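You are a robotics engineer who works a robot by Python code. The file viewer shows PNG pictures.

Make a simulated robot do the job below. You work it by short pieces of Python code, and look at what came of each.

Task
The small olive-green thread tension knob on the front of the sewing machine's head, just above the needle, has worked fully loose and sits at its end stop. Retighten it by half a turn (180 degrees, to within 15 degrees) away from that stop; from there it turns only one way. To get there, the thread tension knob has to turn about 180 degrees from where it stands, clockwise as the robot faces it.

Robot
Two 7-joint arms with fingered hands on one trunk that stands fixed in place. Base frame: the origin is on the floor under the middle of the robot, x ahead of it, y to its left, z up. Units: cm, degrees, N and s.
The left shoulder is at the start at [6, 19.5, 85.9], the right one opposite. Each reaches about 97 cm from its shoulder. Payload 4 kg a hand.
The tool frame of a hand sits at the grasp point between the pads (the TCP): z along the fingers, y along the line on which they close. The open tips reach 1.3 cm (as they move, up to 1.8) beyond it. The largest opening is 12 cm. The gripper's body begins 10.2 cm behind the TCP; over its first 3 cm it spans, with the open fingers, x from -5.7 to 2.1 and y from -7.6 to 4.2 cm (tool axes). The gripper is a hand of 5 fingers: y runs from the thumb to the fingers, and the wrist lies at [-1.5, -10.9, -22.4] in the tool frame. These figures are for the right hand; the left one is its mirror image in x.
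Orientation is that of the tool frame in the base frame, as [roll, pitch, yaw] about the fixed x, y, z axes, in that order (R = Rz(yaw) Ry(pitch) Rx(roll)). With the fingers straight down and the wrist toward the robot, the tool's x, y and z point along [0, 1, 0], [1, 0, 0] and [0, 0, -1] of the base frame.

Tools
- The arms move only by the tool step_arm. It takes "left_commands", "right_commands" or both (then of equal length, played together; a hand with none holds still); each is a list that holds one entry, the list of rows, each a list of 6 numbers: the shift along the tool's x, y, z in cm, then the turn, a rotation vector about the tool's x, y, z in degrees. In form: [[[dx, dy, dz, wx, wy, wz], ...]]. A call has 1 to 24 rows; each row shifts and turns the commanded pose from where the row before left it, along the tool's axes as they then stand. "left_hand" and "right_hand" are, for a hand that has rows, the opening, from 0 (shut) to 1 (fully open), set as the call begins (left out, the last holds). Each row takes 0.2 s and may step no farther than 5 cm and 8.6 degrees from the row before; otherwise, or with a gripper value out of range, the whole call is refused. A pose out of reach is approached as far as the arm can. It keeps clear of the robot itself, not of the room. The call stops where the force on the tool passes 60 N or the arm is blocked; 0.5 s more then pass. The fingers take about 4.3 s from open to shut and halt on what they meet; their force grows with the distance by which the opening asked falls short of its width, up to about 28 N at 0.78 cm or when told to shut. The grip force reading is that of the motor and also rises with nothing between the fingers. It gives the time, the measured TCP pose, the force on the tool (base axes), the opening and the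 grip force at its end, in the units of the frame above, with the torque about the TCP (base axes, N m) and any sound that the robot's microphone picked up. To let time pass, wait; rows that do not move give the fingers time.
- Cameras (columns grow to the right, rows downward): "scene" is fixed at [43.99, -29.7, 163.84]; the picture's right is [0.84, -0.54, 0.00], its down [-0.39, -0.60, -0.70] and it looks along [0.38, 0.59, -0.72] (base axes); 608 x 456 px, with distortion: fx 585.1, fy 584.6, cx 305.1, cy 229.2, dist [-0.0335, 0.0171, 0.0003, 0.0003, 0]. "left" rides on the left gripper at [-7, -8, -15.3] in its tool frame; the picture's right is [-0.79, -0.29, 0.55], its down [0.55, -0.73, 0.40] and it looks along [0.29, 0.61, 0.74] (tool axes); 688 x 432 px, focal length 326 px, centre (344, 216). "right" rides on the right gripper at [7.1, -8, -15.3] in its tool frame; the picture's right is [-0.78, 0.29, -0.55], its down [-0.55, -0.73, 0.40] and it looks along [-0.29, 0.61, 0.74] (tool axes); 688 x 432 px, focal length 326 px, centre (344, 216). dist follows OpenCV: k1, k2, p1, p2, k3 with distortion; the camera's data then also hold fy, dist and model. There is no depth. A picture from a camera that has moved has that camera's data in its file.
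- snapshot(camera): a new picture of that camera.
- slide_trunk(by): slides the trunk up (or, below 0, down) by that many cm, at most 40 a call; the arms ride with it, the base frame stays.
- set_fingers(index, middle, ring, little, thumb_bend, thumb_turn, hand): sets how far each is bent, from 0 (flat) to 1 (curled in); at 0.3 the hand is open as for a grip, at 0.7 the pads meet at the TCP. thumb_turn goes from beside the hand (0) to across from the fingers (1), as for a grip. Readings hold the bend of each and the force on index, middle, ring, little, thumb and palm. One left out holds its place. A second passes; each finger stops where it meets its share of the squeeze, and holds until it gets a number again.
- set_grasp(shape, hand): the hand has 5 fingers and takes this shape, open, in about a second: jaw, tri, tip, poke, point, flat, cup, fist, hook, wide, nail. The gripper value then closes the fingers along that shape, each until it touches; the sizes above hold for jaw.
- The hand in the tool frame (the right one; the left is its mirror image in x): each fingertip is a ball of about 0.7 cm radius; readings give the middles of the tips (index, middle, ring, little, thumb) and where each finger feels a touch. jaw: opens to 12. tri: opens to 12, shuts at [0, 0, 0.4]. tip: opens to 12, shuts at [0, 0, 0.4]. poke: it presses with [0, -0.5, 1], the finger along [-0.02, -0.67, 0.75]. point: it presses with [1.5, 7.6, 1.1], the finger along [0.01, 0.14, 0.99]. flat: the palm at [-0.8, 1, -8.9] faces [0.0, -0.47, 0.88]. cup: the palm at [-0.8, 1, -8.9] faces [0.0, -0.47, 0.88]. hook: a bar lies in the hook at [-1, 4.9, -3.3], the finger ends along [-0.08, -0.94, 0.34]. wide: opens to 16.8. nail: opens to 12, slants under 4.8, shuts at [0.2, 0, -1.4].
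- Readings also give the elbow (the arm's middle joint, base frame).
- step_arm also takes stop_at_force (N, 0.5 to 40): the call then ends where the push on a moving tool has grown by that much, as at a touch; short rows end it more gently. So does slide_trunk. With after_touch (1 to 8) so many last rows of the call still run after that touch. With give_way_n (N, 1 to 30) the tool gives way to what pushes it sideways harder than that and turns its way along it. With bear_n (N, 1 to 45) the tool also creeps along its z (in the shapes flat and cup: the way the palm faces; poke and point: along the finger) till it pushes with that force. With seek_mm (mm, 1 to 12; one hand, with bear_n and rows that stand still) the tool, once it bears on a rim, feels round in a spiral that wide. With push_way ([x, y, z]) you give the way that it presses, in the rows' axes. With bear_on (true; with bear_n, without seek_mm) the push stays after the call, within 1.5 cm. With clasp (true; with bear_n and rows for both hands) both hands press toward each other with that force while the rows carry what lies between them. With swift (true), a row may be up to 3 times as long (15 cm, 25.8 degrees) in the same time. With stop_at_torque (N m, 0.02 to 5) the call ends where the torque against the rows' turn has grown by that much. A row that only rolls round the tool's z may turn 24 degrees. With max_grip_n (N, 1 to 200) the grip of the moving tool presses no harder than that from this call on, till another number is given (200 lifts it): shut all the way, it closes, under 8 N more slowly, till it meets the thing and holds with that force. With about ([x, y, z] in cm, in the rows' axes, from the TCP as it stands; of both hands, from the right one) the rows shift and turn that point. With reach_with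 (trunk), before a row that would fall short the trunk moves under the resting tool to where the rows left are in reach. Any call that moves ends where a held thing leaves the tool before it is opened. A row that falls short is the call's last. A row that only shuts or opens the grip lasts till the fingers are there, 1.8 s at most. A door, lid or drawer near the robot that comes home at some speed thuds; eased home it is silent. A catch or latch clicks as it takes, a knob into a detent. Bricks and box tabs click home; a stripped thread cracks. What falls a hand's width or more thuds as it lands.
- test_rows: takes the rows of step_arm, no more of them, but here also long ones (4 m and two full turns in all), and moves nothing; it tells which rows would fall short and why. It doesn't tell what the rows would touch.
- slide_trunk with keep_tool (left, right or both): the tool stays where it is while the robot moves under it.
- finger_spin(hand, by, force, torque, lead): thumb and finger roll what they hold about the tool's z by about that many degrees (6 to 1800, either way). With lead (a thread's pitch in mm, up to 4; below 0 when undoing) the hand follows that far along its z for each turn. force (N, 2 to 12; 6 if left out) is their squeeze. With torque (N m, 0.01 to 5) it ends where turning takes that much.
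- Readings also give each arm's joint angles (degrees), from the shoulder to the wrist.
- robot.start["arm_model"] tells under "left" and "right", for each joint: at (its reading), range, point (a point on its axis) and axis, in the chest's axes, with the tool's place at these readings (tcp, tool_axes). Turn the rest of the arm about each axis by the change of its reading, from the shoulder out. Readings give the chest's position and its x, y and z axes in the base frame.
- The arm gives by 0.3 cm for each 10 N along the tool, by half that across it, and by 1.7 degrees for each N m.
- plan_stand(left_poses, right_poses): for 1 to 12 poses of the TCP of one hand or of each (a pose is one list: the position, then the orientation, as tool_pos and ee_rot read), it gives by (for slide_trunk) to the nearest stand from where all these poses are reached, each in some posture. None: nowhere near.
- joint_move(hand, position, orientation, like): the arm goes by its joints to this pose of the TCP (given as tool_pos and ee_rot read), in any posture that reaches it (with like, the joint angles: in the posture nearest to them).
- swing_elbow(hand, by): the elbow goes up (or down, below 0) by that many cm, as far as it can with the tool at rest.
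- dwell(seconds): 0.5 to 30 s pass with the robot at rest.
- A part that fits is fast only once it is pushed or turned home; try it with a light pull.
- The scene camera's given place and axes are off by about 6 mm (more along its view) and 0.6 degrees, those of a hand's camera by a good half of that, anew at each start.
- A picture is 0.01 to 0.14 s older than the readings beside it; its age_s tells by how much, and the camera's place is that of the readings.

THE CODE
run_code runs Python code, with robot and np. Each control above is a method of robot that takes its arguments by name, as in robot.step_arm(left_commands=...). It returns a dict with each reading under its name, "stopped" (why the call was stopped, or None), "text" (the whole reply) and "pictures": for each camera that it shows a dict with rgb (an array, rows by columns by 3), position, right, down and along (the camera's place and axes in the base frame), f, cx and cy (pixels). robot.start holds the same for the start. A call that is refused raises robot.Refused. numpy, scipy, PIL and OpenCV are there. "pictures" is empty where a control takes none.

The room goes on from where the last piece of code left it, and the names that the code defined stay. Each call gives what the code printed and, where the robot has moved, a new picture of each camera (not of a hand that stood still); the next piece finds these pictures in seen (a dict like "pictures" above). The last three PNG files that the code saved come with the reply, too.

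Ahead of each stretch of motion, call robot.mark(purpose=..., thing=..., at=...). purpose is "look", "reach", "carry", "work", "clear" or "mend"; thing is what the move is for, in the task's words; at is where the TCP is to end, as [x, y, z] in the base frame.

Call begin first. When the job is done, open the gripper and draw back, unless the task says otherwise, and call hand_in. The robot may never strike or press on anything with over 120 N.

Request:
begin()

```text
The code runs in /workdir/runs/start0.
clock: 0.0
left_tool_pos: [55.03, 34.86, 109.16]
left_ee_rot: [-180.0, -0.1, 90.0]
left_force: [-0.1, 0.2, 0.6]
left_moment: [-0.02, -0.01, 0.0]
left_opening: 11.98
left_finger_force: 0.1
left_shape: jaw
left_bend: [0.3, 0.3, 0.3, 0.3, 0.3, 0.97]
left_finger forces: [0.0, 0.0, 0.0, 0.0, 0.0, 0.1]
left_fingertips: [[-0.68, 6.68, 0.45], [1.06, 6.67, 0.48], [2.81, 6.79, -0.07], [4.35, 6.92, -1.78], [0.0, -6.67, 0.2]]
left_joint angles: [-4.0, 0.7, 4.9, 77.3, -23.3, 67.4, 4.4]
left_elbow: [10.11, 31.24, 118.97]
right_tool_pos: [61.07, -15.45, 106.63]
right_ee_rot: [-179.9, -0.1, 90.0]
right_force: [0.0, 0.0, -0.2]
right_moment: [-0.01, 0.01, -0.02]
right_opening: 11.95
right_finger_force: 0.1
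right_shape: jaw
right_bend: [0.3, 0.3, 0.3, 0.3, 0.3, 0.97]
right_finger forces: [0.1, 0.1, 0.0, 0.1, 0.0, 0.0]
right_fingertips: [[0.61, 6.67, 0.51], [-1.07, 6.67, 0.56], [-2.78, 6.81, 0.05], [-4.35, 6.87, -1.82], [-0.04, -6.72, 0.2]]
right_joint angles: [-31.4, 12.8, -4.5, 79.4, -34.2, 63.9, 29.3]
right_elbow: [15.94, -25.41, 119.31]
trunk travel left (down, up): [-28.1, 30.9]
chest position: [0.16, -0.03, 85.85]
chest axes: [[1.0, -0.0002, -0.0015], [0.0002, 1.0, -0.0004], [0.0015, 0.0004, 1.0]]
at 0 s; pictures: scene, right, left
```

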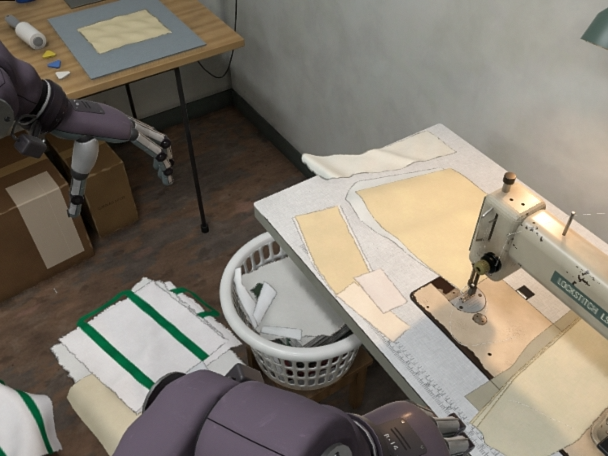

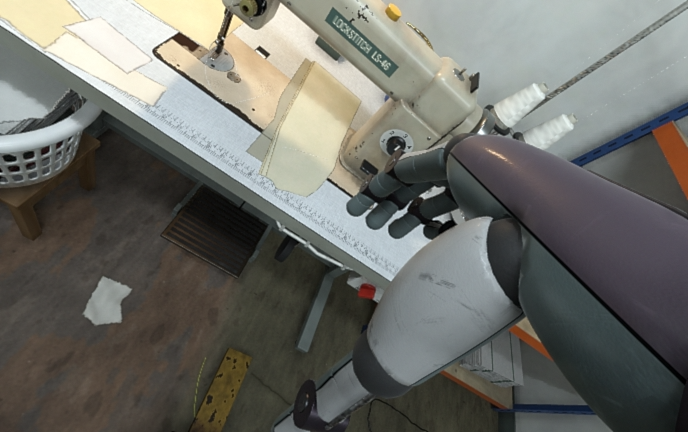

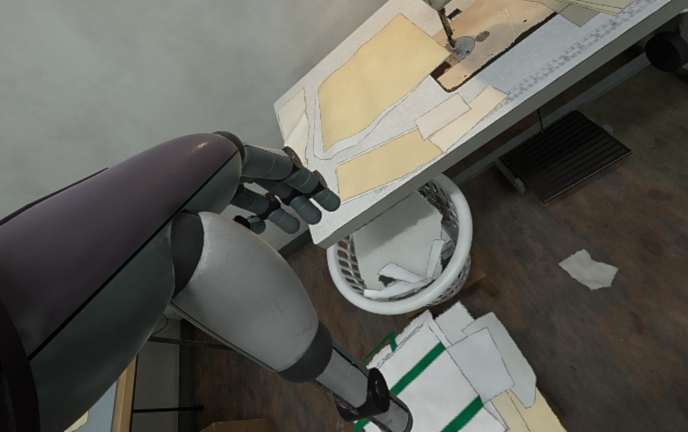

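```python
from PIL import Image
import cv2
S=robot.start
print(S.keys())
for k,p in S['pictures'].items():
    print(k,{a:b for a,b in p.items() if a!='rgb'})
def crop(p,box,s,name):
    im=Image.fromarray(np.asarray(p['rgb']).astype(np.uint8)).crop(box)
    im=im.resize((im.width*s,im.height*s),Image.BICUBIC); im.save(name)
crop(S['pictures']['scene'],(440,220,540,320),9,'a.png')
crop(S['pictures']['right'],(200,0,320,90),8,'b.png')
print(S['arm_model'])
```

```text
dict_keys(['stopped', 'text', 'clock', 'left_tool_pos', 'left_ee_rot', 'left_force', 'left_moment', 'left_opening', 'left_finger_force', 'left_shape', 'left_bend', 'left_finger forces', 'left_fingertips', 'left_joint angles', 'left_elbow', 'right_tool_pos', 'right_ee_rot', 'right_force', 'right_moment', 'right_opening', 'right_finger_force', 'right_shape', 'right_bend', 'right_finger forces', 'right_fingertips', 'right_joint angles', 'right_elbow', 'trunk travel left (down, up)', 'chest position', 'chest axes', 'pictures', 'arm_model'])
scene {'position': array([ 43.99, -29.7 , 163.84]), 'right': array([ 0.8403, -0.5421,  0.    ]), 'down': array([-0.3886, -0.6024, -0.6972]), 'along': array([ 0.378 ,  0.5859, -0.7169]), 'f': 585.1, 'cx': 305.1, 'cy': 229.2, 'fy': 584.6, 'dist': array([-0.0335,  0.0171,  0.0003,  0.0003,  0.    ]), 'model': 'radial', 'age_s': 0.023}
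right {'position': array([ 53.16,  -8.25, 122.05]), 'right': array([ 0.2916, -0.7848,  0.5467]), 'down': array([-0.7357, -0.5493, -0.3963]), 'along': array([ 0.6113, -0.2866, -0.7376]), 'f': 325.8, 'cx': 344.0, 'cy': 216.0, 'age_s': 0.024}
left {'position': array([ 47.11,  27.62, 124.63]), 'right': array([-0.2935, -0.7856, -0.5447]), 'down': array([-0.7353,  0.5496, -0.3964]), 'along': array([ 0.6108,  0.2843, -0.739 ]), 'f': 325.8, 'cx': 344.0, 'cy': 216.0, 'age_s': 0.044}
{'left': {'at': [-4.01, 0.72, 4.92, 77.29, -23.25, 67.39, 4.41], 'range': [[-129.0, 129.0], [-84.0, 118.0], [-147.0, 147.0], [2.0, 147.0], [-164.0, 164.0], [-115.0, 115.0], [-172.0, 172.0]], 'point': [[5.89, 13.74, -15.57], [5.87, 19.43, 0.05], [5.99, 23.04, 9.98], [9.98, 30.9, 33.32], [20.14, 31.47, 39.55], [43.77, 36.23, 45.83], [47.99, 36.23, 40.25]], 'axis': [[-0.0014, 0.3425, 0.9395], [0.0705, 0.9372, -0.3416], [-0.0111, -0.3417, -0.9398], [0.1558, 0.9278, -0.3391], [-0.966, 0.0713, -0.2487], [0.0616, 0.997, 0.0466], [-0.6033, 0.0, 0.7975]], 'slides': [False, False, False, False, False, False, False], 'tcp': [54.67, 34.73, 23.49], 'tool_axes': [[0.0002, 1.0, 0.0002], [1.0, -0.0002, 0.0019], [0.0019, 0.0002, -1.0]]}, 'right': {'at': [-31.37, 12.83, -4.46, 79.36, -34.19, 63.87, 29.27], 'range': [[-129.0, 129.0], [-84.0, 118.0], [-147.0, 147.0], [2.0, 147.0], [-164.0, 164.0], [-115.0, 115.0], [-172.0, 172.0]], 'point': [[5.89, -13.79, -15.58], [5.87, -19.5, 0.03], [7.86, -21.89, 10.13], [15.78, -25.63, 33.49], [25.95, -21.84, 38.45], [49.89, -16.95, 43.28], [54.12, -16.95, 37.7]], 'axis': [[0.0014, 0.3433, -0.9392], [-0.5209, 0.802, 0.2923], [0.1882, -0.2262, 0.9558], [-0.4546, 0.8425, 0.2889], [0.8904, 0.4387, 0.1217], [-0.3896, 0.8725, -0.2947], [0.6035, 0.0002, -0.7974]], 'slides': [False, False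, False, False, False, False, False], 'tcp': [60.8, -15.44, 20.94], 'tool_axes': [[0.0003, 1.0, 0.0004], [1.0, -0.0003, 0.0021], [0.0021, 0.0004, -1.0]]}}
at 0 s; pictures: a.png, b.png
```

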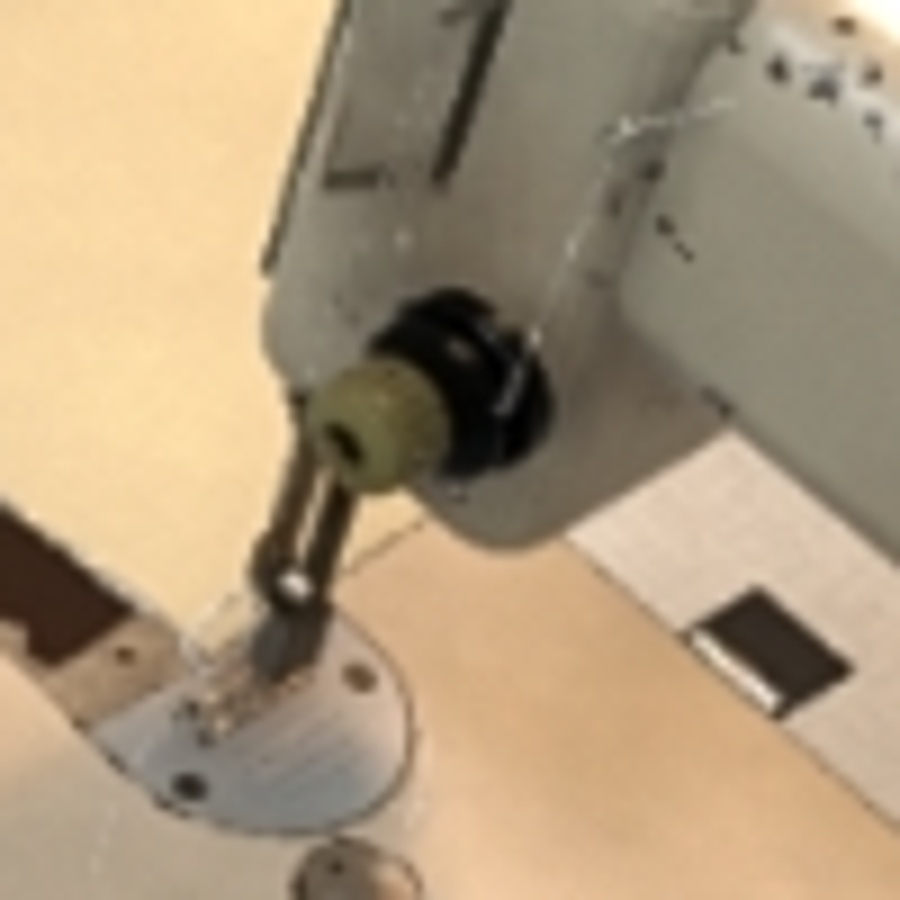

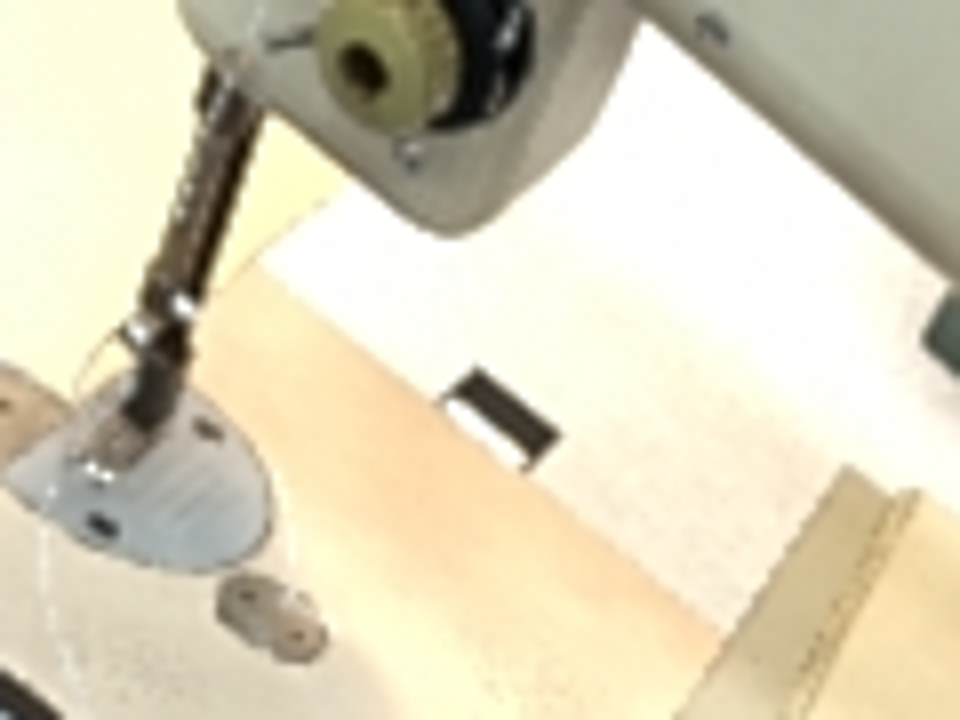

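```python
from scipy.spatial.transform import Rotation as Rot
def ray(p,u,v):
    if 'dist' in p:
        K=np.array([[p['f'],0,p['cx']],[0,p['fy'],p['cy']],[0,0,1]])
        x,y=cv2.undistortPoints(np.array([[[u,v]]],float),K,np.array(p['dist']))[0,0]
    else: x,y=(u-p['cx'])/p['f'],(v-p['cy'])/p['f']
    d=np.array(p['along'])+x*np.array(p['right'])+y*np.array(p['down'])
    return np.array(p['position'],float),d/np.linalg.norm(d)
def tri(rs):
    A=sum(np.eye(3)-np.outer(d,d) for o,d in rs); b=sum((np.eye(3)-np.outer(d,d))@o for o,d in rs)
    X=np.linalg.solve(A,b)
    return X,[round(float(np.linalg.norm(np.cross(X-o,d))),2) for o,d in rs]
def proj(p,X):
    v=np.array(X,float)-p['position']; x,y,z=v@p['right'],v@p['down'],v@p['along']
    x/=z;y/=z
    if 'dist' in p:
        k=p['dist'];r2=x*x+y*y;s=1+k[0]*r2+k[1]*r2*r2
        x,y=x*s+2*k[2]*x*y+k[3]*(r2+2*x*x),y*s+k[2]*(r2+2*y*y)+2*k[3]*x*y
    return np.array([p['cx']+p['f']*x,p['cy']+p.get('fy',p['f'])*y])
def onz(p,u,v,z):
    o,d=ray(p,u,v); return o+d*(z-o[2])/d[2]
P0=S['pictures'];sc,rc,lc=P0['scene'],P0['right'],P0['left']
print('knob',tri([ray(sc,477.6,268.6),ray(rc,244.8,8.3)]))
print('screw1',tri([ray(sc,440+189/9-.5,220+787/9-.5),ray(rc,200+102/8-.5,525/8-.5)]))
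print('screw2',tri([ray(sc,440+359/9-.5,220+677/9-.5),ray(rc,200+208/8-.5,428/8-.5)]))
print('hinge',tri([ray(sc,440+757/9-.5,220+588/9-.5),ray(rc,200+477/8-.5,368/8-.5)]))
print('corner',tri([ray(sc,254,203),ray(lc,314,243)]))
crop(sc,(240,100,608,456),3,'a.png')
crop(rc,(0,0,688,432),2,'b.png')
crop(lc,(260,0,688,260),3,'c.png')
```

```text
knob (array([101.39419568,   6.79789575,  90.55622769]), [0.38, 0.38])
screw1 (array([104.15959293,   9.51639506,  74.92425475]), [0.42, 0.42])
screw2 (array([109.20390027,   9.66016211,  74.94392976]), [0.43, 0.43])
hinge (array([118.20890055,   6.67932139,  74.83314913]), [0.52, 0.52])
corner (array([84.813964  , 53.89505217, 77.22890548]), [0.17, 0.17])
at 0 s; pictures: a.png, b.png, c.png
```

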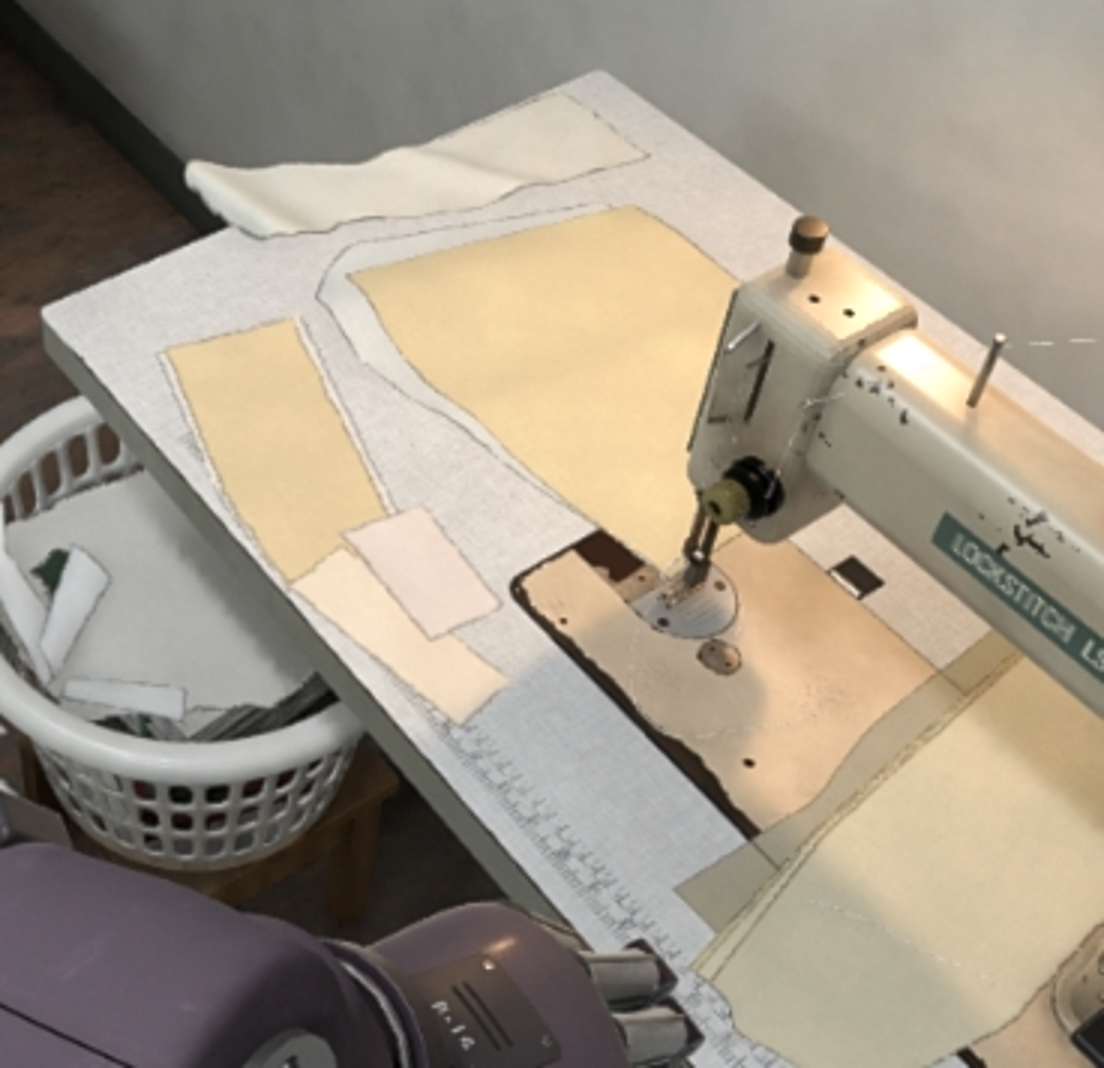

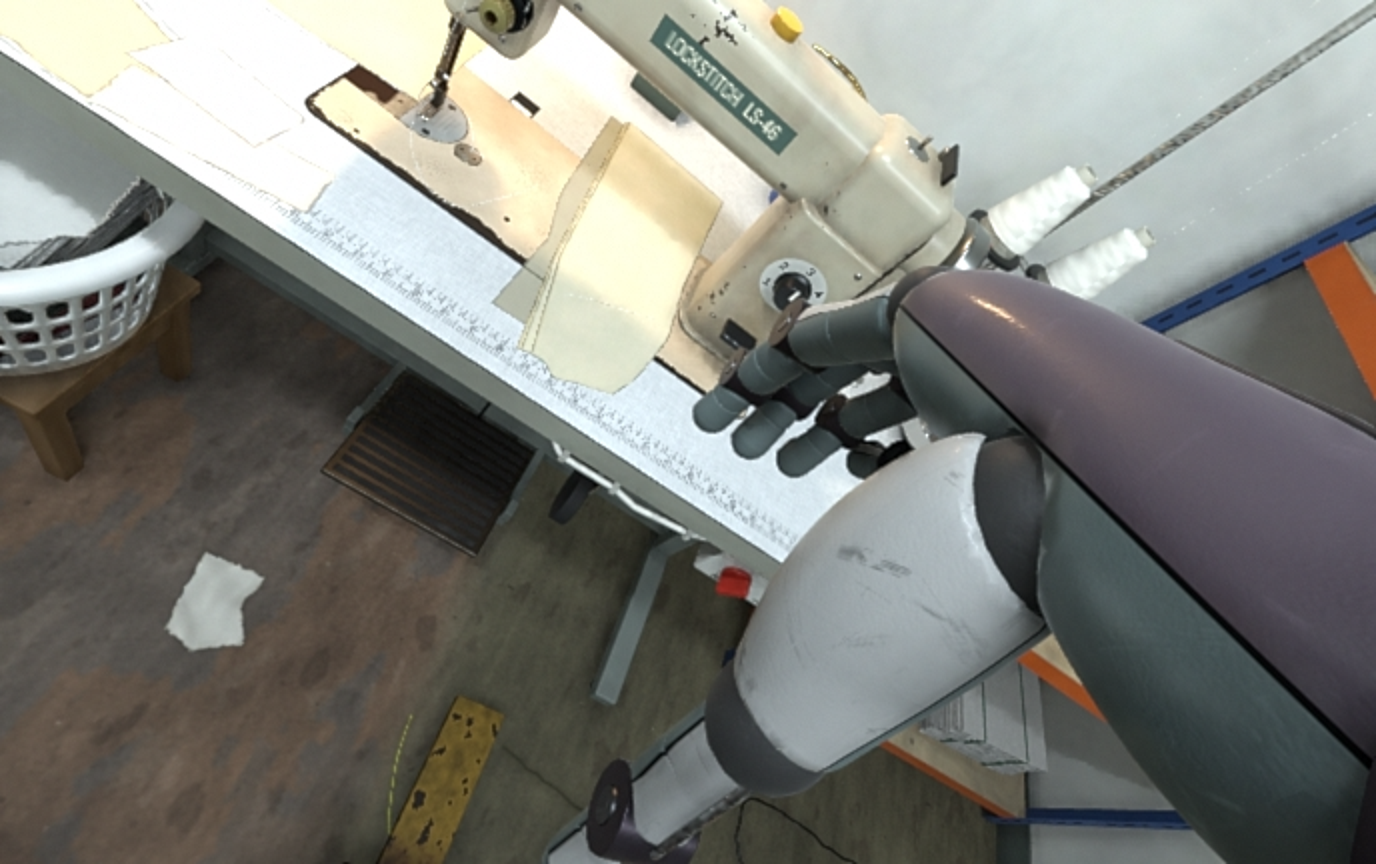

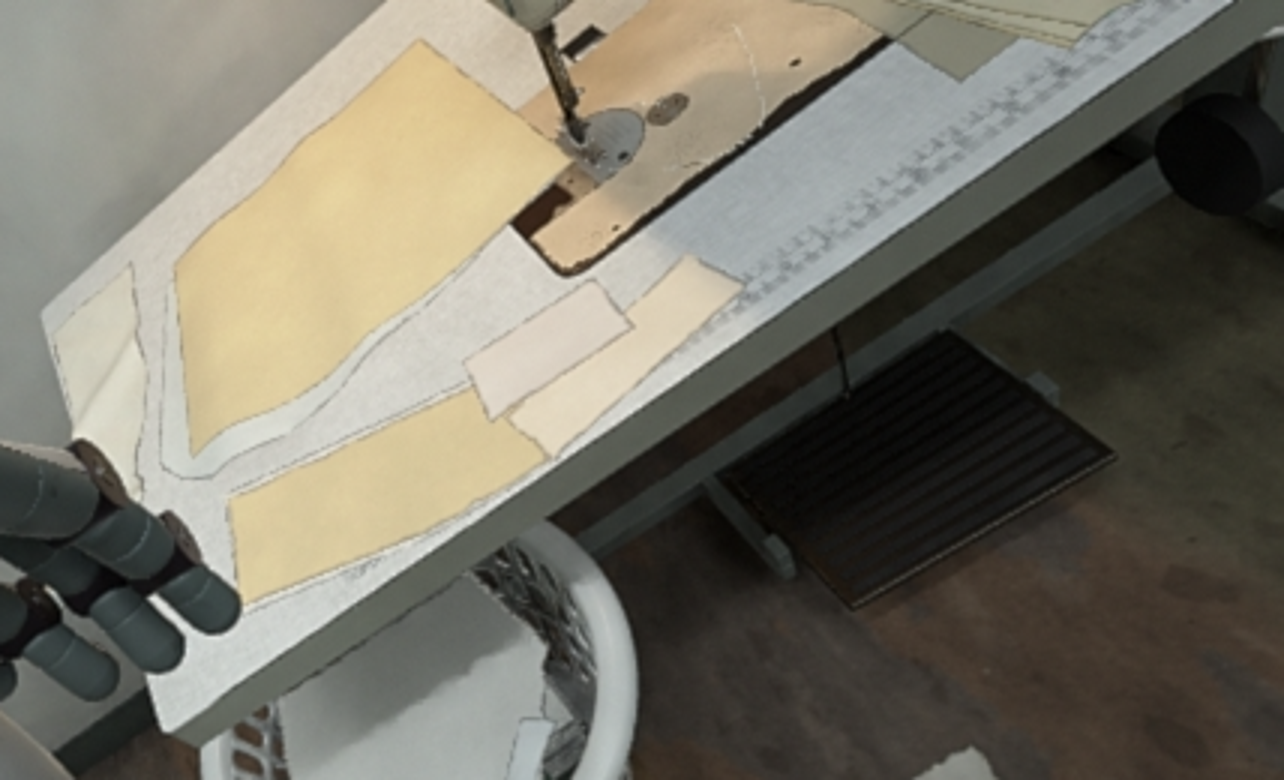

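```python
crop(sc,(400,250,520,390),8,'a.png')
crop(rc,(140,20,280,140),8,'b.png')
crop(lc,(420,0,560,110),8,'c.png')
for h in ['left','right']:
  for x in [96,98,100,101,102,103]:
    out=[]
    for roll in range(0,360,30):
        z=np.array([1,0,0.]);y=np.array([0,np.sin(np.radians(roll)),np.cos(np.radians(roll))]);xx=np.cross(y,z)
        e=Rot.from_matrix(np.c_[xx,y,z]).as_euler('xyz',degrees=True)
        r=robot.plan_stand(**{h+'_poses':[[x,6.8,91]+list(e)]})
        out.append(r.get('by'))
    print(h,x,out)
print(r)
```

```text
left 96 [None, None, None, None, None, None, None, 10.0, 10.0, 0.0, 0.0, 0.0]
left 98 [None, None, None, None, None, None, None, None, None, None, None, None]
left 100 [None, None, None, None, None, None, None, None, None, None, None, None]
left 101 [None, None, None, None, None, None, None, None, None, None, None, None]
left 102 [None, None, None, None, None, None, None, None, None, None, None, None]
left 103 [None, None, None, None, None, None, None, None, None, None, None, None]
right 96 [None, None, None, None, None, None, None, None, None, None, None, None]
right 98 [None, None, None, None, None, None, None, None, None, None, None, None]
right 100 [None, None, None, None, None, None, None, None, None, None, None, None]
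right 101 [None, None, None, None, None, None, None, None, None, None, None, None]
right 102 [None, None, None, None, None, None, None, None, None, None, None, None]
right 103 [None, None, None, None, None, None, None, None, None, None, None, None]
{'stopped': None, 'text': 'by: None', 'by': None, 'pictures': {}}
at 0 s; pictures: scene, a.png, b.png, c.png
```

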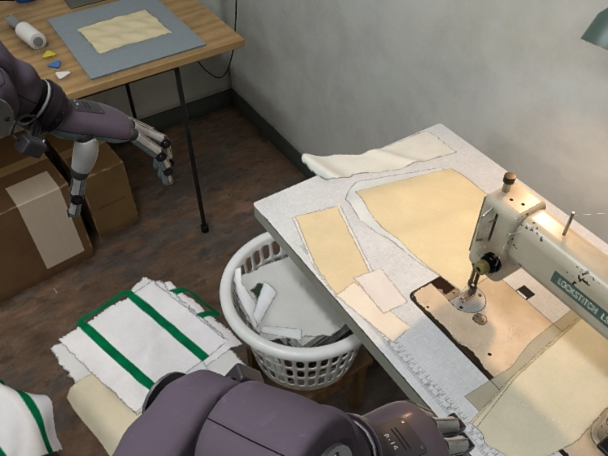

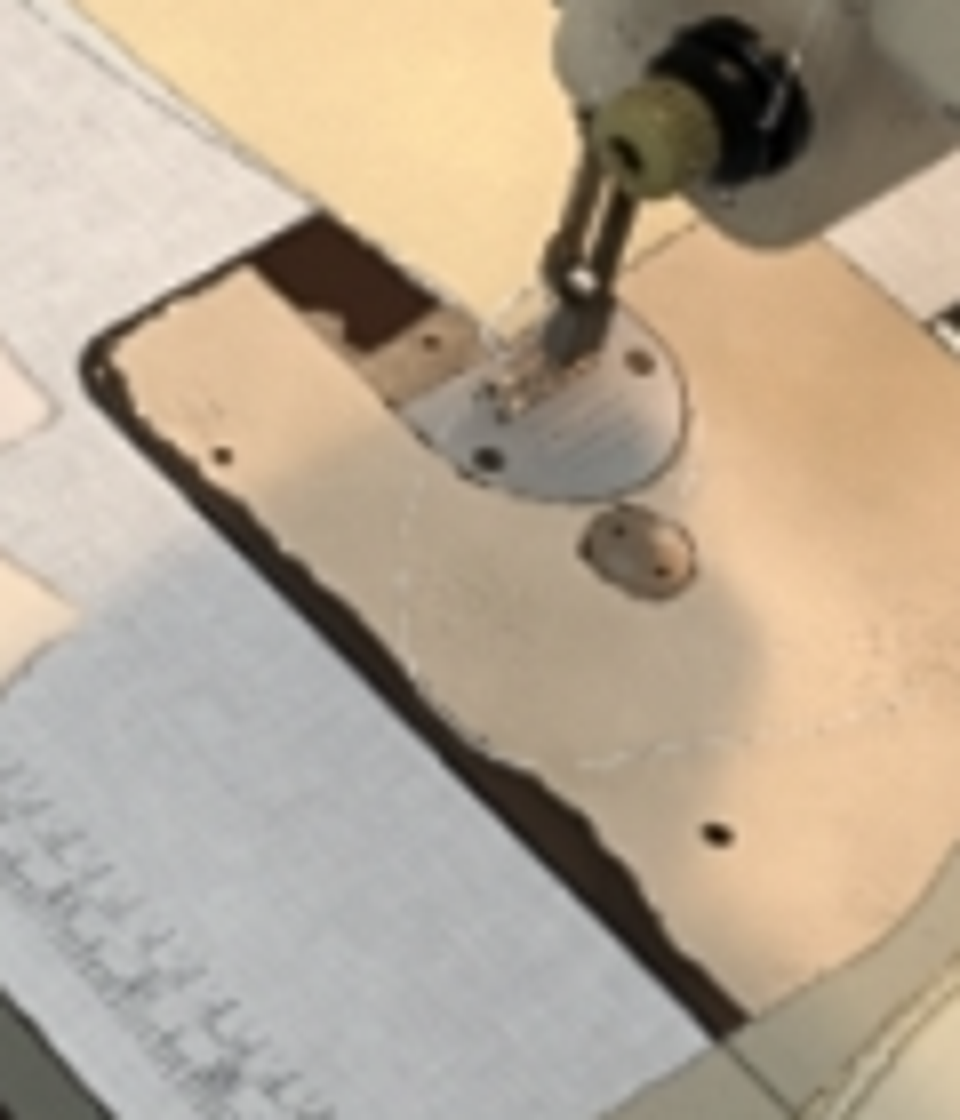

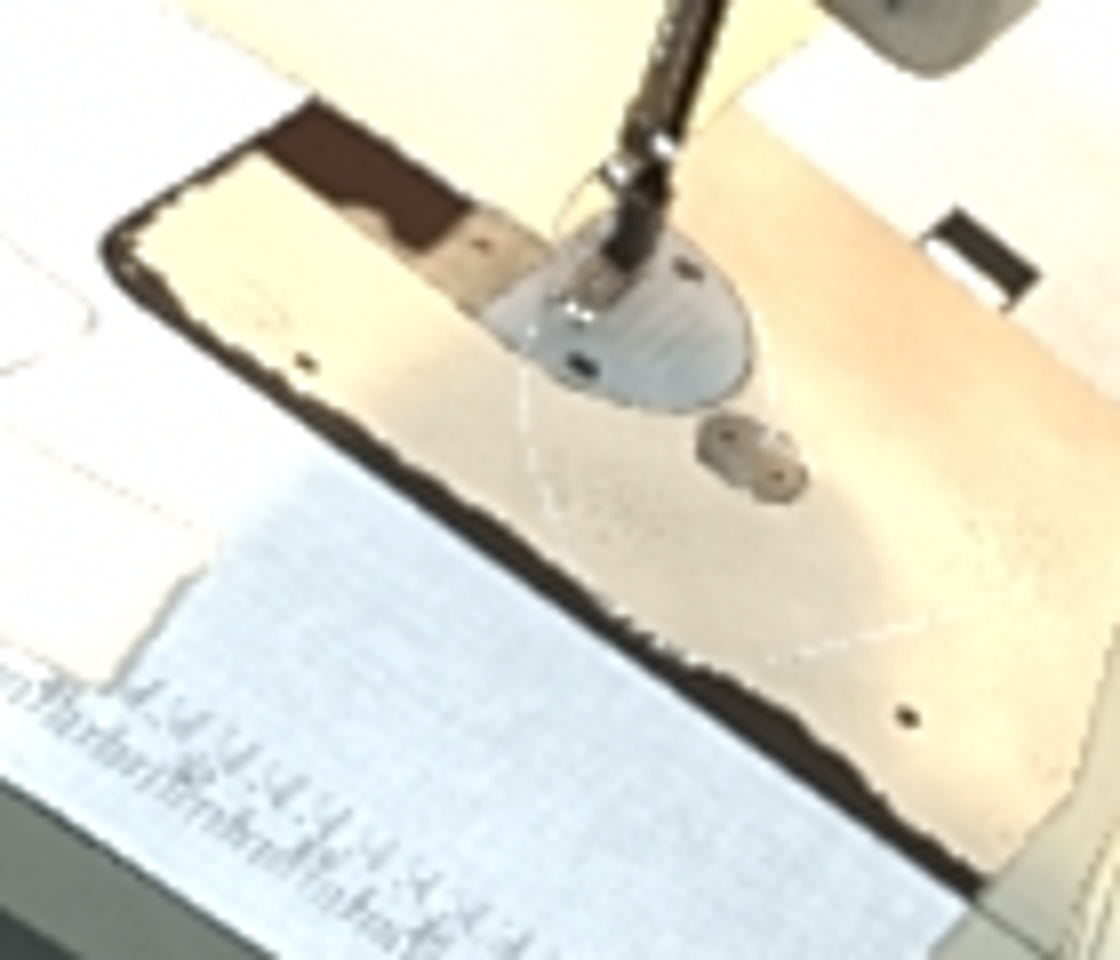

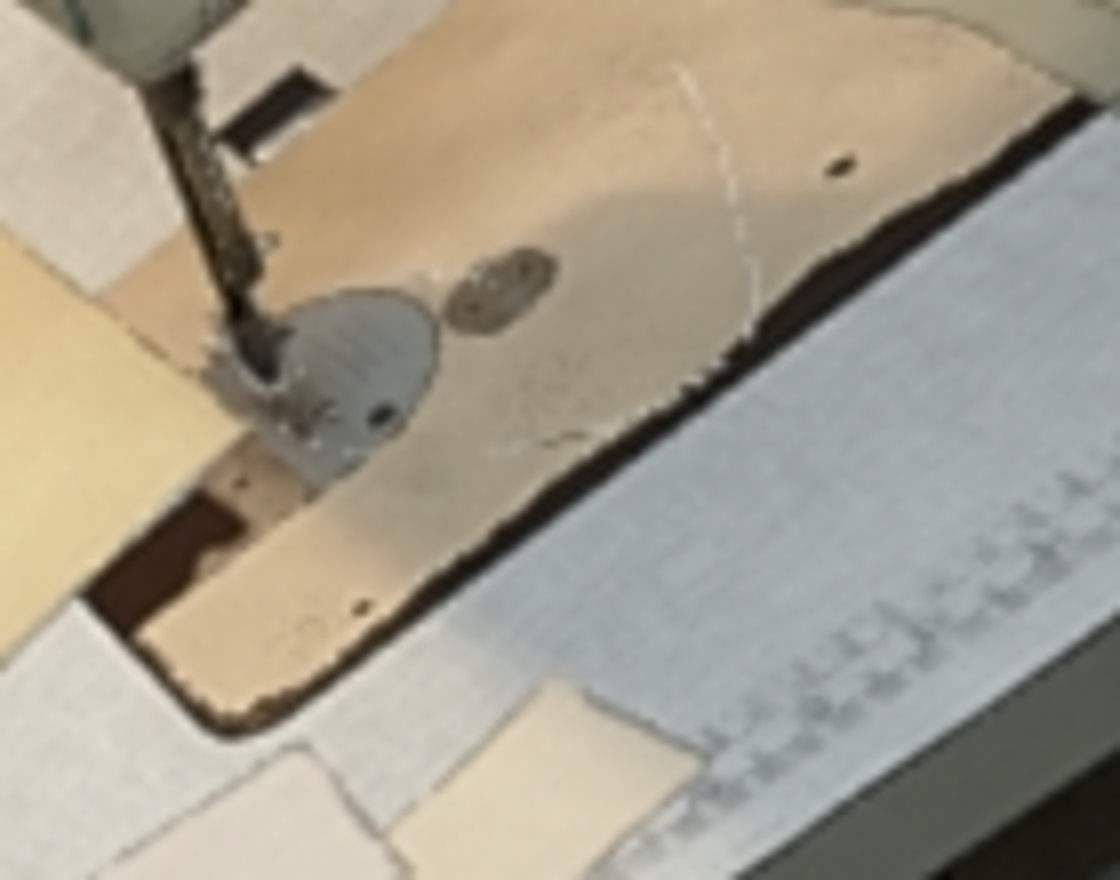

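```python
from scipy.optimize import least_squares
def a_(x,y):return (400+x/8-.5,250+y/8-.5)
def b_(x,y):return (140+x/8-.5,20+y/8-.5)
def c_(x,y):return (420+x/8-.5,y/8-.5)
def A3(x,y):return (240+x/3-.5,100+y/3-.5)
def B2(x,y):return (x/2-.5,y/2-.5)
def C3(x,y):return (260+x/3-.5,y/3-.5)
obs={
 'screw1':{'s':a_(488,459),'r':b_(582,366),'l':c_(381,415)},
 'hole1':{'s':a_(222,456),'r':b_(306,362),'l':c_(362,607)},
 'hole2':{'s':a_(717,834),'r':b_(907,716),'l':c_(840,167)},
 'hole3':{'s':a_(431,342),'r':b_(482,245),'l':c_(240,483)},
 'oval':{'s':a_(638,553),'r':b_(752,459),'l':c_(501,292)},
 'hinge':{'s':(440+757/9-.5,220+588/9-.5),'r':b_(957,207),'l':c_(299,66)},
 'cloth':{'s':A3(674,888),'r':B2(493,304),'l':C3(962,81)},
 'corner':{'s':A3(42,309),'l':C3(166,733)},
 'corner2':{'s':A3(600,69),'l':C3(41,316)},
 'knob':{'s':(477.6,268.6),'r':(244.8,8.3)},
}
cams={'s':sc,'r':rc,'l':lc}
for k,o in obs.items(): print(k,tri([ray(cams[c],*uv) for c,uv in o.items()]))
def adj(p,d):
    q=dict(p); M=np.c_[p['right'],p['down'],p['along']]
    q['position']=np.array(p['position'])+M@d[:3]
    M2=M@Rot.from_rotvec(np.radians(d[3:])).as_matrix()
    q['right'],q['down'],q['along']=M2.T
    return q
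flat=['screw1','hole1','hole2','hole3','oval','hinge','cloth','corner','corner2']
def BA(obs,cams,show=True):
    names=list(obs); X0=[tri([ray(cams[c],*uv) for c,uv in obs[k].items()])[0] for k in names]
    def res(v):
        D={'s':v[0:6],'r':v[6:12],'l':v[12:18]}; zt=v[18]; X=v[19:].reshape(-1,3)
        C={c:adj(cams[c],D[c[0]]) for c in cams}
        r=list(D['s']/[.4,.4,.7,.4,.4,.4])+list(D['r']/[.22,.22,.35,.22,.22,.22])+list(D['l']/[.22,.22,.35,.22,.22,.22])
        for k,x in zip(names,X):
            for c,uv in obs[k].items(): r+=list((proj(C[c],x)-uv)/(0.7 if k.startswith('c') else .35))
            if k in flat: r.append((x[2]-zt)/.2)
        return np.array(r)
    s=least_squares(res,np.r_[np.zeros(18),76,np.ravel(X0)])
    sd=np.sqrt(np.diag(np.linalg.inv(s.jac.T@s.jac)))
    X=dict(zip(names,s.x[19:].reshape(-1,3)))
    if show:
        print('cost',s.cost,s.x[:19].round(2))
        for i,k in enumerate(names): print(k,X[k].round(2),sd[19+3*i:22+3*i].round(2))
    return X,{'s':s.x[0:6],'r':s.x[6:12],'l':s.x[12:18]},s.x[18]
X,D,zt=BA(obs,cams)
C={c:adj(cams[c],D[c[0]]) for c in cams}
for c,pts in [('s',[a_(100,408),a_(715,1040)]),('r',[b_(130,295),b_(968,903)]),('l',[c_(280,728),c_(1095,120)]),('s',[A3(44,318),A3(550,918)]),('l',[C3(168,733),C3(1232,2)]),('r',[B2(0,53),B2(780,562)])]:
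    a,b=[onz(C[c],*p,zt) for p in pts]; d=a-b; print(c,a.round(1),b.round(1),np.degrees(np.arctan2(-d[0],d[1])))
```

```text
screw1 (array([103.06966491,   8.93783041,  76.41611232]), [0.38, 0.62, 0.31])
hole1 (array([98.02554424, 12.40764232, 76.37092282]), [0.34, 0.59, 0.31])
hole2 (array([100.2258053 ,  -1.15586812,  76.39036337]), [0.38, 0.57, 0.23])
hole3 (array([104.34438776,  12.2051274 ,  76.37682307]), [0.39, 0.65, 0.33])
oval (array([104.0637421 ,   5.10786907,  76.38527746]), [0.43, 0.62, 0.26])
hinge (array([113.87754155,   5.00610957,  78.7915051 ]), [1.06, 0.9, 0.49])
cloth (array([91.03584945, -4.67374391, 76.29802435]), [0.47, 0.63, 0.19])
corner (array([84.63809446, 53.86288595, 77.28844979]), [0.01, 0.01])
corner2 (array([138.36290721,  54.1203393 ,  77.02823608]), [0.26, 0.26])
knob (array([101.39419568,   6.79789575,  90.55622769]), [0.38, 0.38])
cost 147.27176690805496 [ 7.600e-01 -4.000e-02  4.100e-01 -1.700e-01 -2.700e-01  6.700e-01
 -1.000e-01 -1.600e-01 -4.700e-01 -6.000e-02  6.000e-02  6.100e-01
  2.200e-01  1.200e-01 -1.400e-01 -3.600e-01 -7.000e-02 -2.000e-01
  7.635e+01]
screw1 [103.18   9.    76.14] [0.62 0.25 0.6 ]
hole1 [98.11 12.49 76.16] [0.56 0.25 0.59]
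hole2 [100.29  -1.11  76.1 ] [0.59 0.25 0.6 ]
hole3 [104.46  12.26  76.11] [0.63 0.25 0.6 ]
oval [104.16   5.15  76.1 ] [0.63 0.24 0.6 ]
hinge [114.51   5.05  78.08] [0.75 0.26 0.6 ]
cloth [91.01 -4.59 76.14] [0.51 0.25 0.6 ]
corner [85.02 54.49 76.21] [0.52 0.58 0.63]
corner2 [138.82  54.39  76.1 ] [1.11 0.65 0.64]
knob [100.32   6.17  91.63] [0.58 0.23 0.46]
s [96.5 14.9 76.3] [96.4 -4.7 76.3] -0.09012583693533137
r [96.6 15.4 76.3] [96.3 -4.8 76.3] -0.7930910857852781
l [96.3 15.7 76.3] [96.4 -4.3 76.3] 0.26338396299375355
s [84.8 53.4 76.3] [84.2 -2.2 76.3] -0.5790018767806804
l [84.6 54.3 76.3] [ 84.8 -13.   76.3] 0.18338949604965366
r [84.7 28.9 76.3] [ 84.3 -39.4  76.3] -0.34457548000817306
at 0 s; pictures: none, as the robot has not moved
```

```python
del obs['hinge']['l']
X,D,zt=BA(obs,cams)
C={c:adj(cams[c],D[c[0]]) for c in cams}
AM=S['arm_model']
def fk(h,q,full=False):
    m=AM[h]; R=np.eye(3);t=np.zeros(3);pts=[]
    for i in range(7):
        a=np.array(m['axis'][i]);a=a/np.linalg.norm(a);p=np.array(m['point'][i])
        pts.append(R@p+t)
        Ri=Rot.from_rotvec(a*np.radians(q[i]-m['at'][i])).as_matrix()
        t=R@(p-Ri@p)+t;R=R@Ri
    T=R@np.array(m['tcp'])+t; M=R@np.array(m['tool_axes']).T
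    return (T,M,np.array(pts)) if full else (T,M)
for q4 in [2,10,15,20,25,30,40]:
    q=list(AM['left']['at']);q[3]=q4
    T,M,p=fk('left',q,True);print(q4,np.linalg.norm(p[5]-p[1]),M.T@(p[5]-T))
# overlay
def circ(c,r,n=40): 
    t=np.linspace(0,2*np.pi,n);return np.c_[np.full(n,c[0]),c[1]+r*np.cos(t),c[2]+r*np.sin(t)]
from PIL import ImageDraw
def over(p,cam,box,s,curves,name):
    im=Image.fromarray(np.asarray(p['rgb']).astype(np.uint8)).crop(box)
    im=im.resize((im.width*s,im.height*s),Image.BICUBIC);d=ImageDraw.Draw(im)
    for cv in curves:
        d.line([tuple((proj(cam,x)+.5-box[:2])*s) for x in cv],fill=(255,0,0),width=1)
    im.save(name)
K=X['knob']
cv=[circ(K,.85),circ(K+[.5,0,0],1.1),circ(K+[1.5,0,0],1.1),circ(K+[3.6,0,0],1.7)]
over(sc,C['s'],(460,240,520,290),16,cv,'a.png');over(rc,C['r'],(225,0,285,40),16,cv,'b.png')
```

```text
cost 4.778460666500937 [ 7.000e-02  5.000e-02 -1.000e-01 -1.700e-01  5.000e-02  3.000e-01
  6.000e-02 -1.700e-01 -6.000e-02  2.000e-01  9.000e-02  1.500e-01
  1.200e-01  1.300e-01 -2.000e-02 -1.200e-01  6.000e-02  4.000e-02
  7.616e+01]
screw1 [103.18   8.83  76.22] [0.62 0.25 0.6 ]
hole1 [98.12 12.32 76.19] [0.56 0.25 0.59]
hole2 [100.33  -1.28  76.18] [0.6  0.25 0.6 ]
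hole3 [104.45  12.1   76.19] [0.63 0.26 0.6 ]
oval [104.17   4.99  76.19] [0.63 0.24 0.6 ]
hinge [116.97   6.02  76.13] [0.78 0.27 0.62]
cloth [91.11 -4.78 76.1 ] [0.51 0.25 0.6 ]
corner [85.09 54.36 76.17] [0.52 0.58 0.63]
corner2 [139.12  54.27  76.1 ] [1.11 0.65 0.64]
knob [100.54   6.21  91.45] [0.58 0.23 0.46]
2 71.06304285320918 [  1.502288 -10.857854 -22.36041 ]
10 71.5059496582904 [  1.502288 -10.857854 -22.36041 ]
15 71.60717412376874 [  1.502288 -10.857854 -22.36041 ]
20 71.57304418908353 [  1.502288 -10.857854 -22.36041 ]
25 71.40362618952666 [  1.502288 -10.857854 -22.36041 ]
30 71.09924944648004 [  1.502288 -10.857854 -22.36041 ]
40 70.08824866466857 [  1.502288 -10.857854 -22.36041 ]
at 0 s; pictures: a.png, b.png
```

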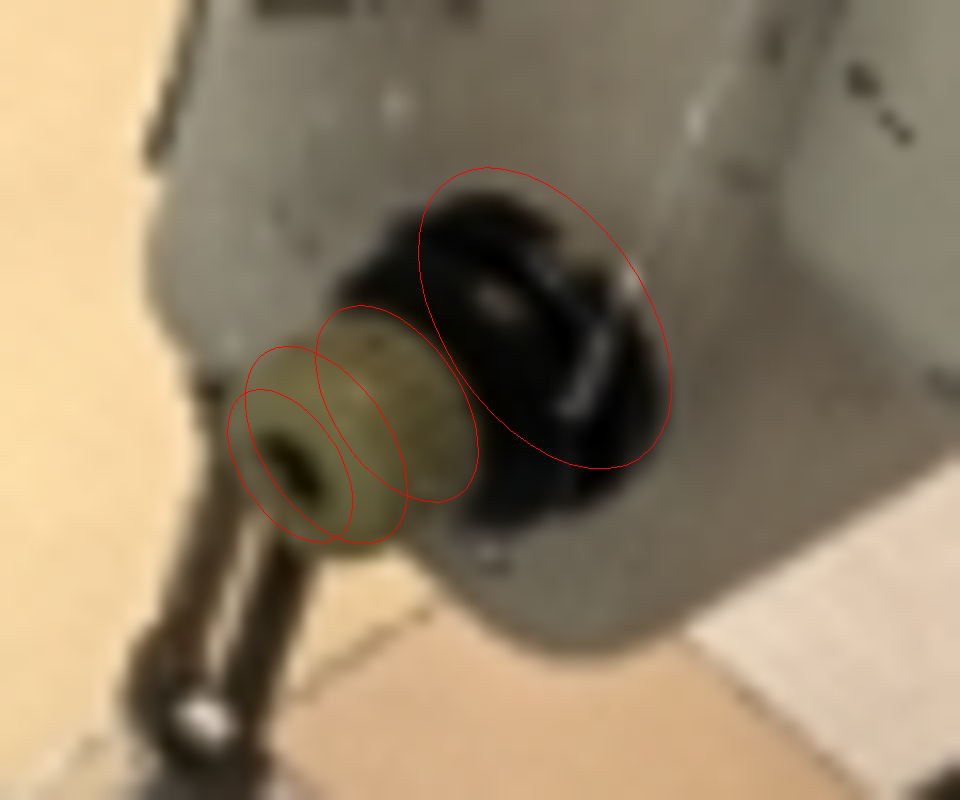

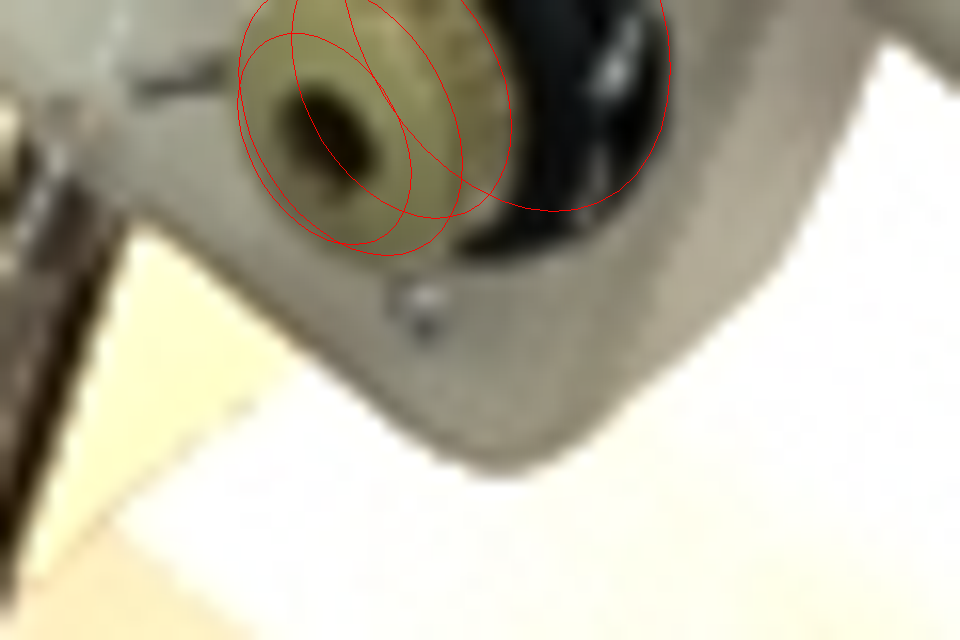

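```python
import warnings; warnings.filterwarnings('ignore')
def Rm(e): return Rot.from_euler('xyz',e,degrees=True).as_matrix()
def Eu(M): return [float(a) for a in Rot.from_matrix(M).as_euler('xyz',degrees=True)]
def rv(v): return Rot.from_rotvec(np.radians(v)).as_matrix()
def row(p0,M0,p1,M1):
    return [float(a) for a in np.r_[M0.T@(np.array(p1)-p0),np.degrees(Rot.from_matrix(M0.T@M1).as_rotvec())]]
M_side=np.c_[[0,0,1.],[0,-1,0],[1,0,0]]
print(np.linalg.det(M_side))
p0=np.array(S['left_tool_pos']);M0=Rm(S['left_ee_rot'])
for tilt in [0,10,18]:
  for x in [96,97,98,99,100,101,102]:
    M=rv([0,0,tilt])@M_side
    r=robot.test_rows(left_commands=[[row(p0,M0,[x,6.2,91.5],M)]])
    print(tilt,x,robot.plan_stand(left_poses=[[x,6.2,91.5]+Eu(M)])['by'],r['text'])
```

```text
1.0
0 96 0.0 every row is in reach
left fingertips at the last pose, as now bent (base frame): [[96.4, -0.6, 91.1], [96.4, -0.6, 92.8], [95.9, -0.7, 94.5], [94.1, -0.8, 96.0], [96.1, 12.8, 91.6]]
0 97 None every row is in reach
left fingertips at the last pose, as now bent (base frame): [[97.4, -0.6, 91.1], [97.4, -0.6, 92.8], [96.9, -0.7, 94.5], [95.1, -0.8, 96.0], [97.1, 12.8, 91.6]]
0 98 None every row is in reach
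left fingertips at the last pose, as now bent (base frame): [[98.4, -0.6, 91.1], [98.4, -0.6, 92.8], [97.9, -0.7, 94.5], [96.1, -0.8, 96.0], [98.1, 12.8, 91.6]]
0 99 None every row is in reach
left fingertips at the last pose, as now bent (base frame): [[99.4, -0.6, 91.1], [99.4, -0.6, 92.8], [98.9, -0.7, 94.5], [97.1, -0.8, 96.0], [99.1, 12.8, 91.6]]
0 100 None every row is in reach
left fingertips at the last pose, as now bent (base frame): [[100.4, -0.6, 91.1], [100.4, -0.6, 92.8], [99.9, -0.7, 94.5], [98.1, -0.8, 96.0], [100.1, 12.8, 91.6]]
0 101 None left hand would fall short: row 1 (row 1: the arm is stretched; short by 0.8 cm and 2.0 degrees; no clear posture reaches the last pose from here; with reach_with the robot looks for a place from which the rows are in reach)
left fingertips at the last pose, as now bent (base frame): [[101.4, -0.6, 91.1], [101.4, -0.6, 92.8], [100.9, -0.7, 94.5], [99.1, -0.8, 96.0], [101.1, 12.8, 91.6]]
0 102 None left hand would fall short: row 1 (row 1: the arm is stretched; short by 1.9 cm and 4.0 degrees; no clear posture reaches the last pose from here; with reach_with the robot looks for a place from which the rows are in reach)
left fingertips at the last pose, as now bent (base frame): [[102.4, -0.6, 91.1], [102.4, -0.6, 92.8], [101.9, -0.7, 94.5], [100.1, -0.8, 96.0], [102.1, 12.8, 91.6]]
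10 96 0.0 every row is in reach
left fingertips at the last pose, as now bent (base frame): [[97.5, -0.4, 91.1], [97.5, -0.4, 92.8], [97.0, -0.6, 94.5], [95.3, -1.0, 96.0], [94.9, 12.7, 91.6]]
10 97 0.0 every row is in reach
left fingertips at the last pose, as now bent (base frame): [[98.5, -0.4, 91.1], [98.5, -0.4, 92.8], [98.0, -0.6, 94.5], [96.3, -1.0, 96.0], [95.9, 12.7, 91.6]]
10 98 10.0 every row is in reach
left fingertips at the last pose, as now bent (base frame): [[99.5, -0.4, 91.1], [99.5, -0.4, 92.8], [99.0, -0.6, 94.5], [97.3, -1.0, 96.0], [96.9, 12.7, 91.6]]
10 99 None every row is in reach
left fingertips at the last pose, as now bent (base frame): [[100.5, -0.4, 91.1], [100.5, -0.4, 92.8], [100.0, -0.6, 94.5], [98.3, -1.0, 96.0], [97.9, 12.7, 91.6]]
10 100 None every row is in reach
left fingertips at the last pose, as now bent (base frame): [[101.5, -0.4, 91.1], [101.5, -0.4, 92.8], [101.0, -0.6, 94.5], [99.3, -1.0, 96.0], [98.9, 12.7, 91.6]]
10 101 None every row is in reach
left fingertips at the last pose, as now bent (base frame): [[102.5, -0.4, 91.1], [102.5, -0.4, 92.8], [102.0, -0.6, 94.5], [100.3, -1.0, 96.0], [99.9, 12.7, 91.6]]
10 102 None left hand would fall short: row 1 (row 1: the arm is stretched; short by 0.7 cm and 1.0 degrees; the last pose is in reach with the trunk moved by 5.0 cm; with reach_with the robot looks for a place from which the rows are in reach)
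left fingertips at the last pose, as now bent (base frame): [[103.5, -0.4, 91.1], [103.5, -0.4, 92.8], [103.0, -0.6, 94.5], [101.3, -1.0, 96.0], [100.9, 12.7, 91.6]]
18 96 0.0 every row is in reach
left fingertips at the last pose, as now bent (base frame): [[98.4, -0.1, 91.1], [98.4, -0.1, 92.8], [98.0, -0.4, 94.5], [96.3, -1.0, 96.0], [94.0, 12.5, 91.6]]
18 97 0.0 every row is in reach
left fingertips at the last pose, as now bent (base frame): [[99.4, -0.1, 91.1], [99.4, -0.1, 92.8], [99.0, -0.4, 94.5], [97.3, -1.0, 96.0], [95.0, 12.5, 91.6]]
18 98 0.0 every row is in reach
left fingertips at the last pose, as now bent (base frame): [[100.4, -0.1, 91.1], [100.4, -0.1, 92.8], [100.0, -0.4, 94.5], [98.3, -1.0, 96.0], [96.0, 12.5, 91.6]]
18 99 None every row is in reach
left fingertips at the last pose, as now bent (base frame): [[101.4, -0.1, 91.1], [101.4, -0.1, 92.8], [101.0, -0.4, 94.5], [99.3, -1.0, 96.0], [97.0, 12.5, 91.6]]
18 100 None every row is in reach
left fingertips at the last pose, as now bent (base frame): [[102.4, -0.1, 91.1], [102.4, -0.1, 92.8], [102.0, -0.4, 94.5], [100.3, -1.0, 96.0], [98.0, 12.5, 91.6]]
18 101 None every row is in reach
left fingertips at the last pose, as now bent (base frame): [[103.4, -0.1, 91.1], [103.4, -0.1, 92.8], [103.0, -0.4, 94.5], [101.3, -1.0, 96.0], [99.0, 12.5, 91.6]]
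18 102 None left hand would fall short: row 1 (row 1: the arm is stretched; short by 0.6 cm and 1.0 degrees; the last pose is in reach with the trunk moved by 5.0 cm; with reach_with the robot looks for a place from which the rows are in reach)
left fingertips at the last pose, as now bent (base frame): [[104.4, -0.2, 91.1], [104.4, -0.1, 92.8], [104.0, -0.4, 94.5], [102.3, -1.0, 96.0], [100.0, 12.5, 91.6]]
at 0 s; pictures: scene
```

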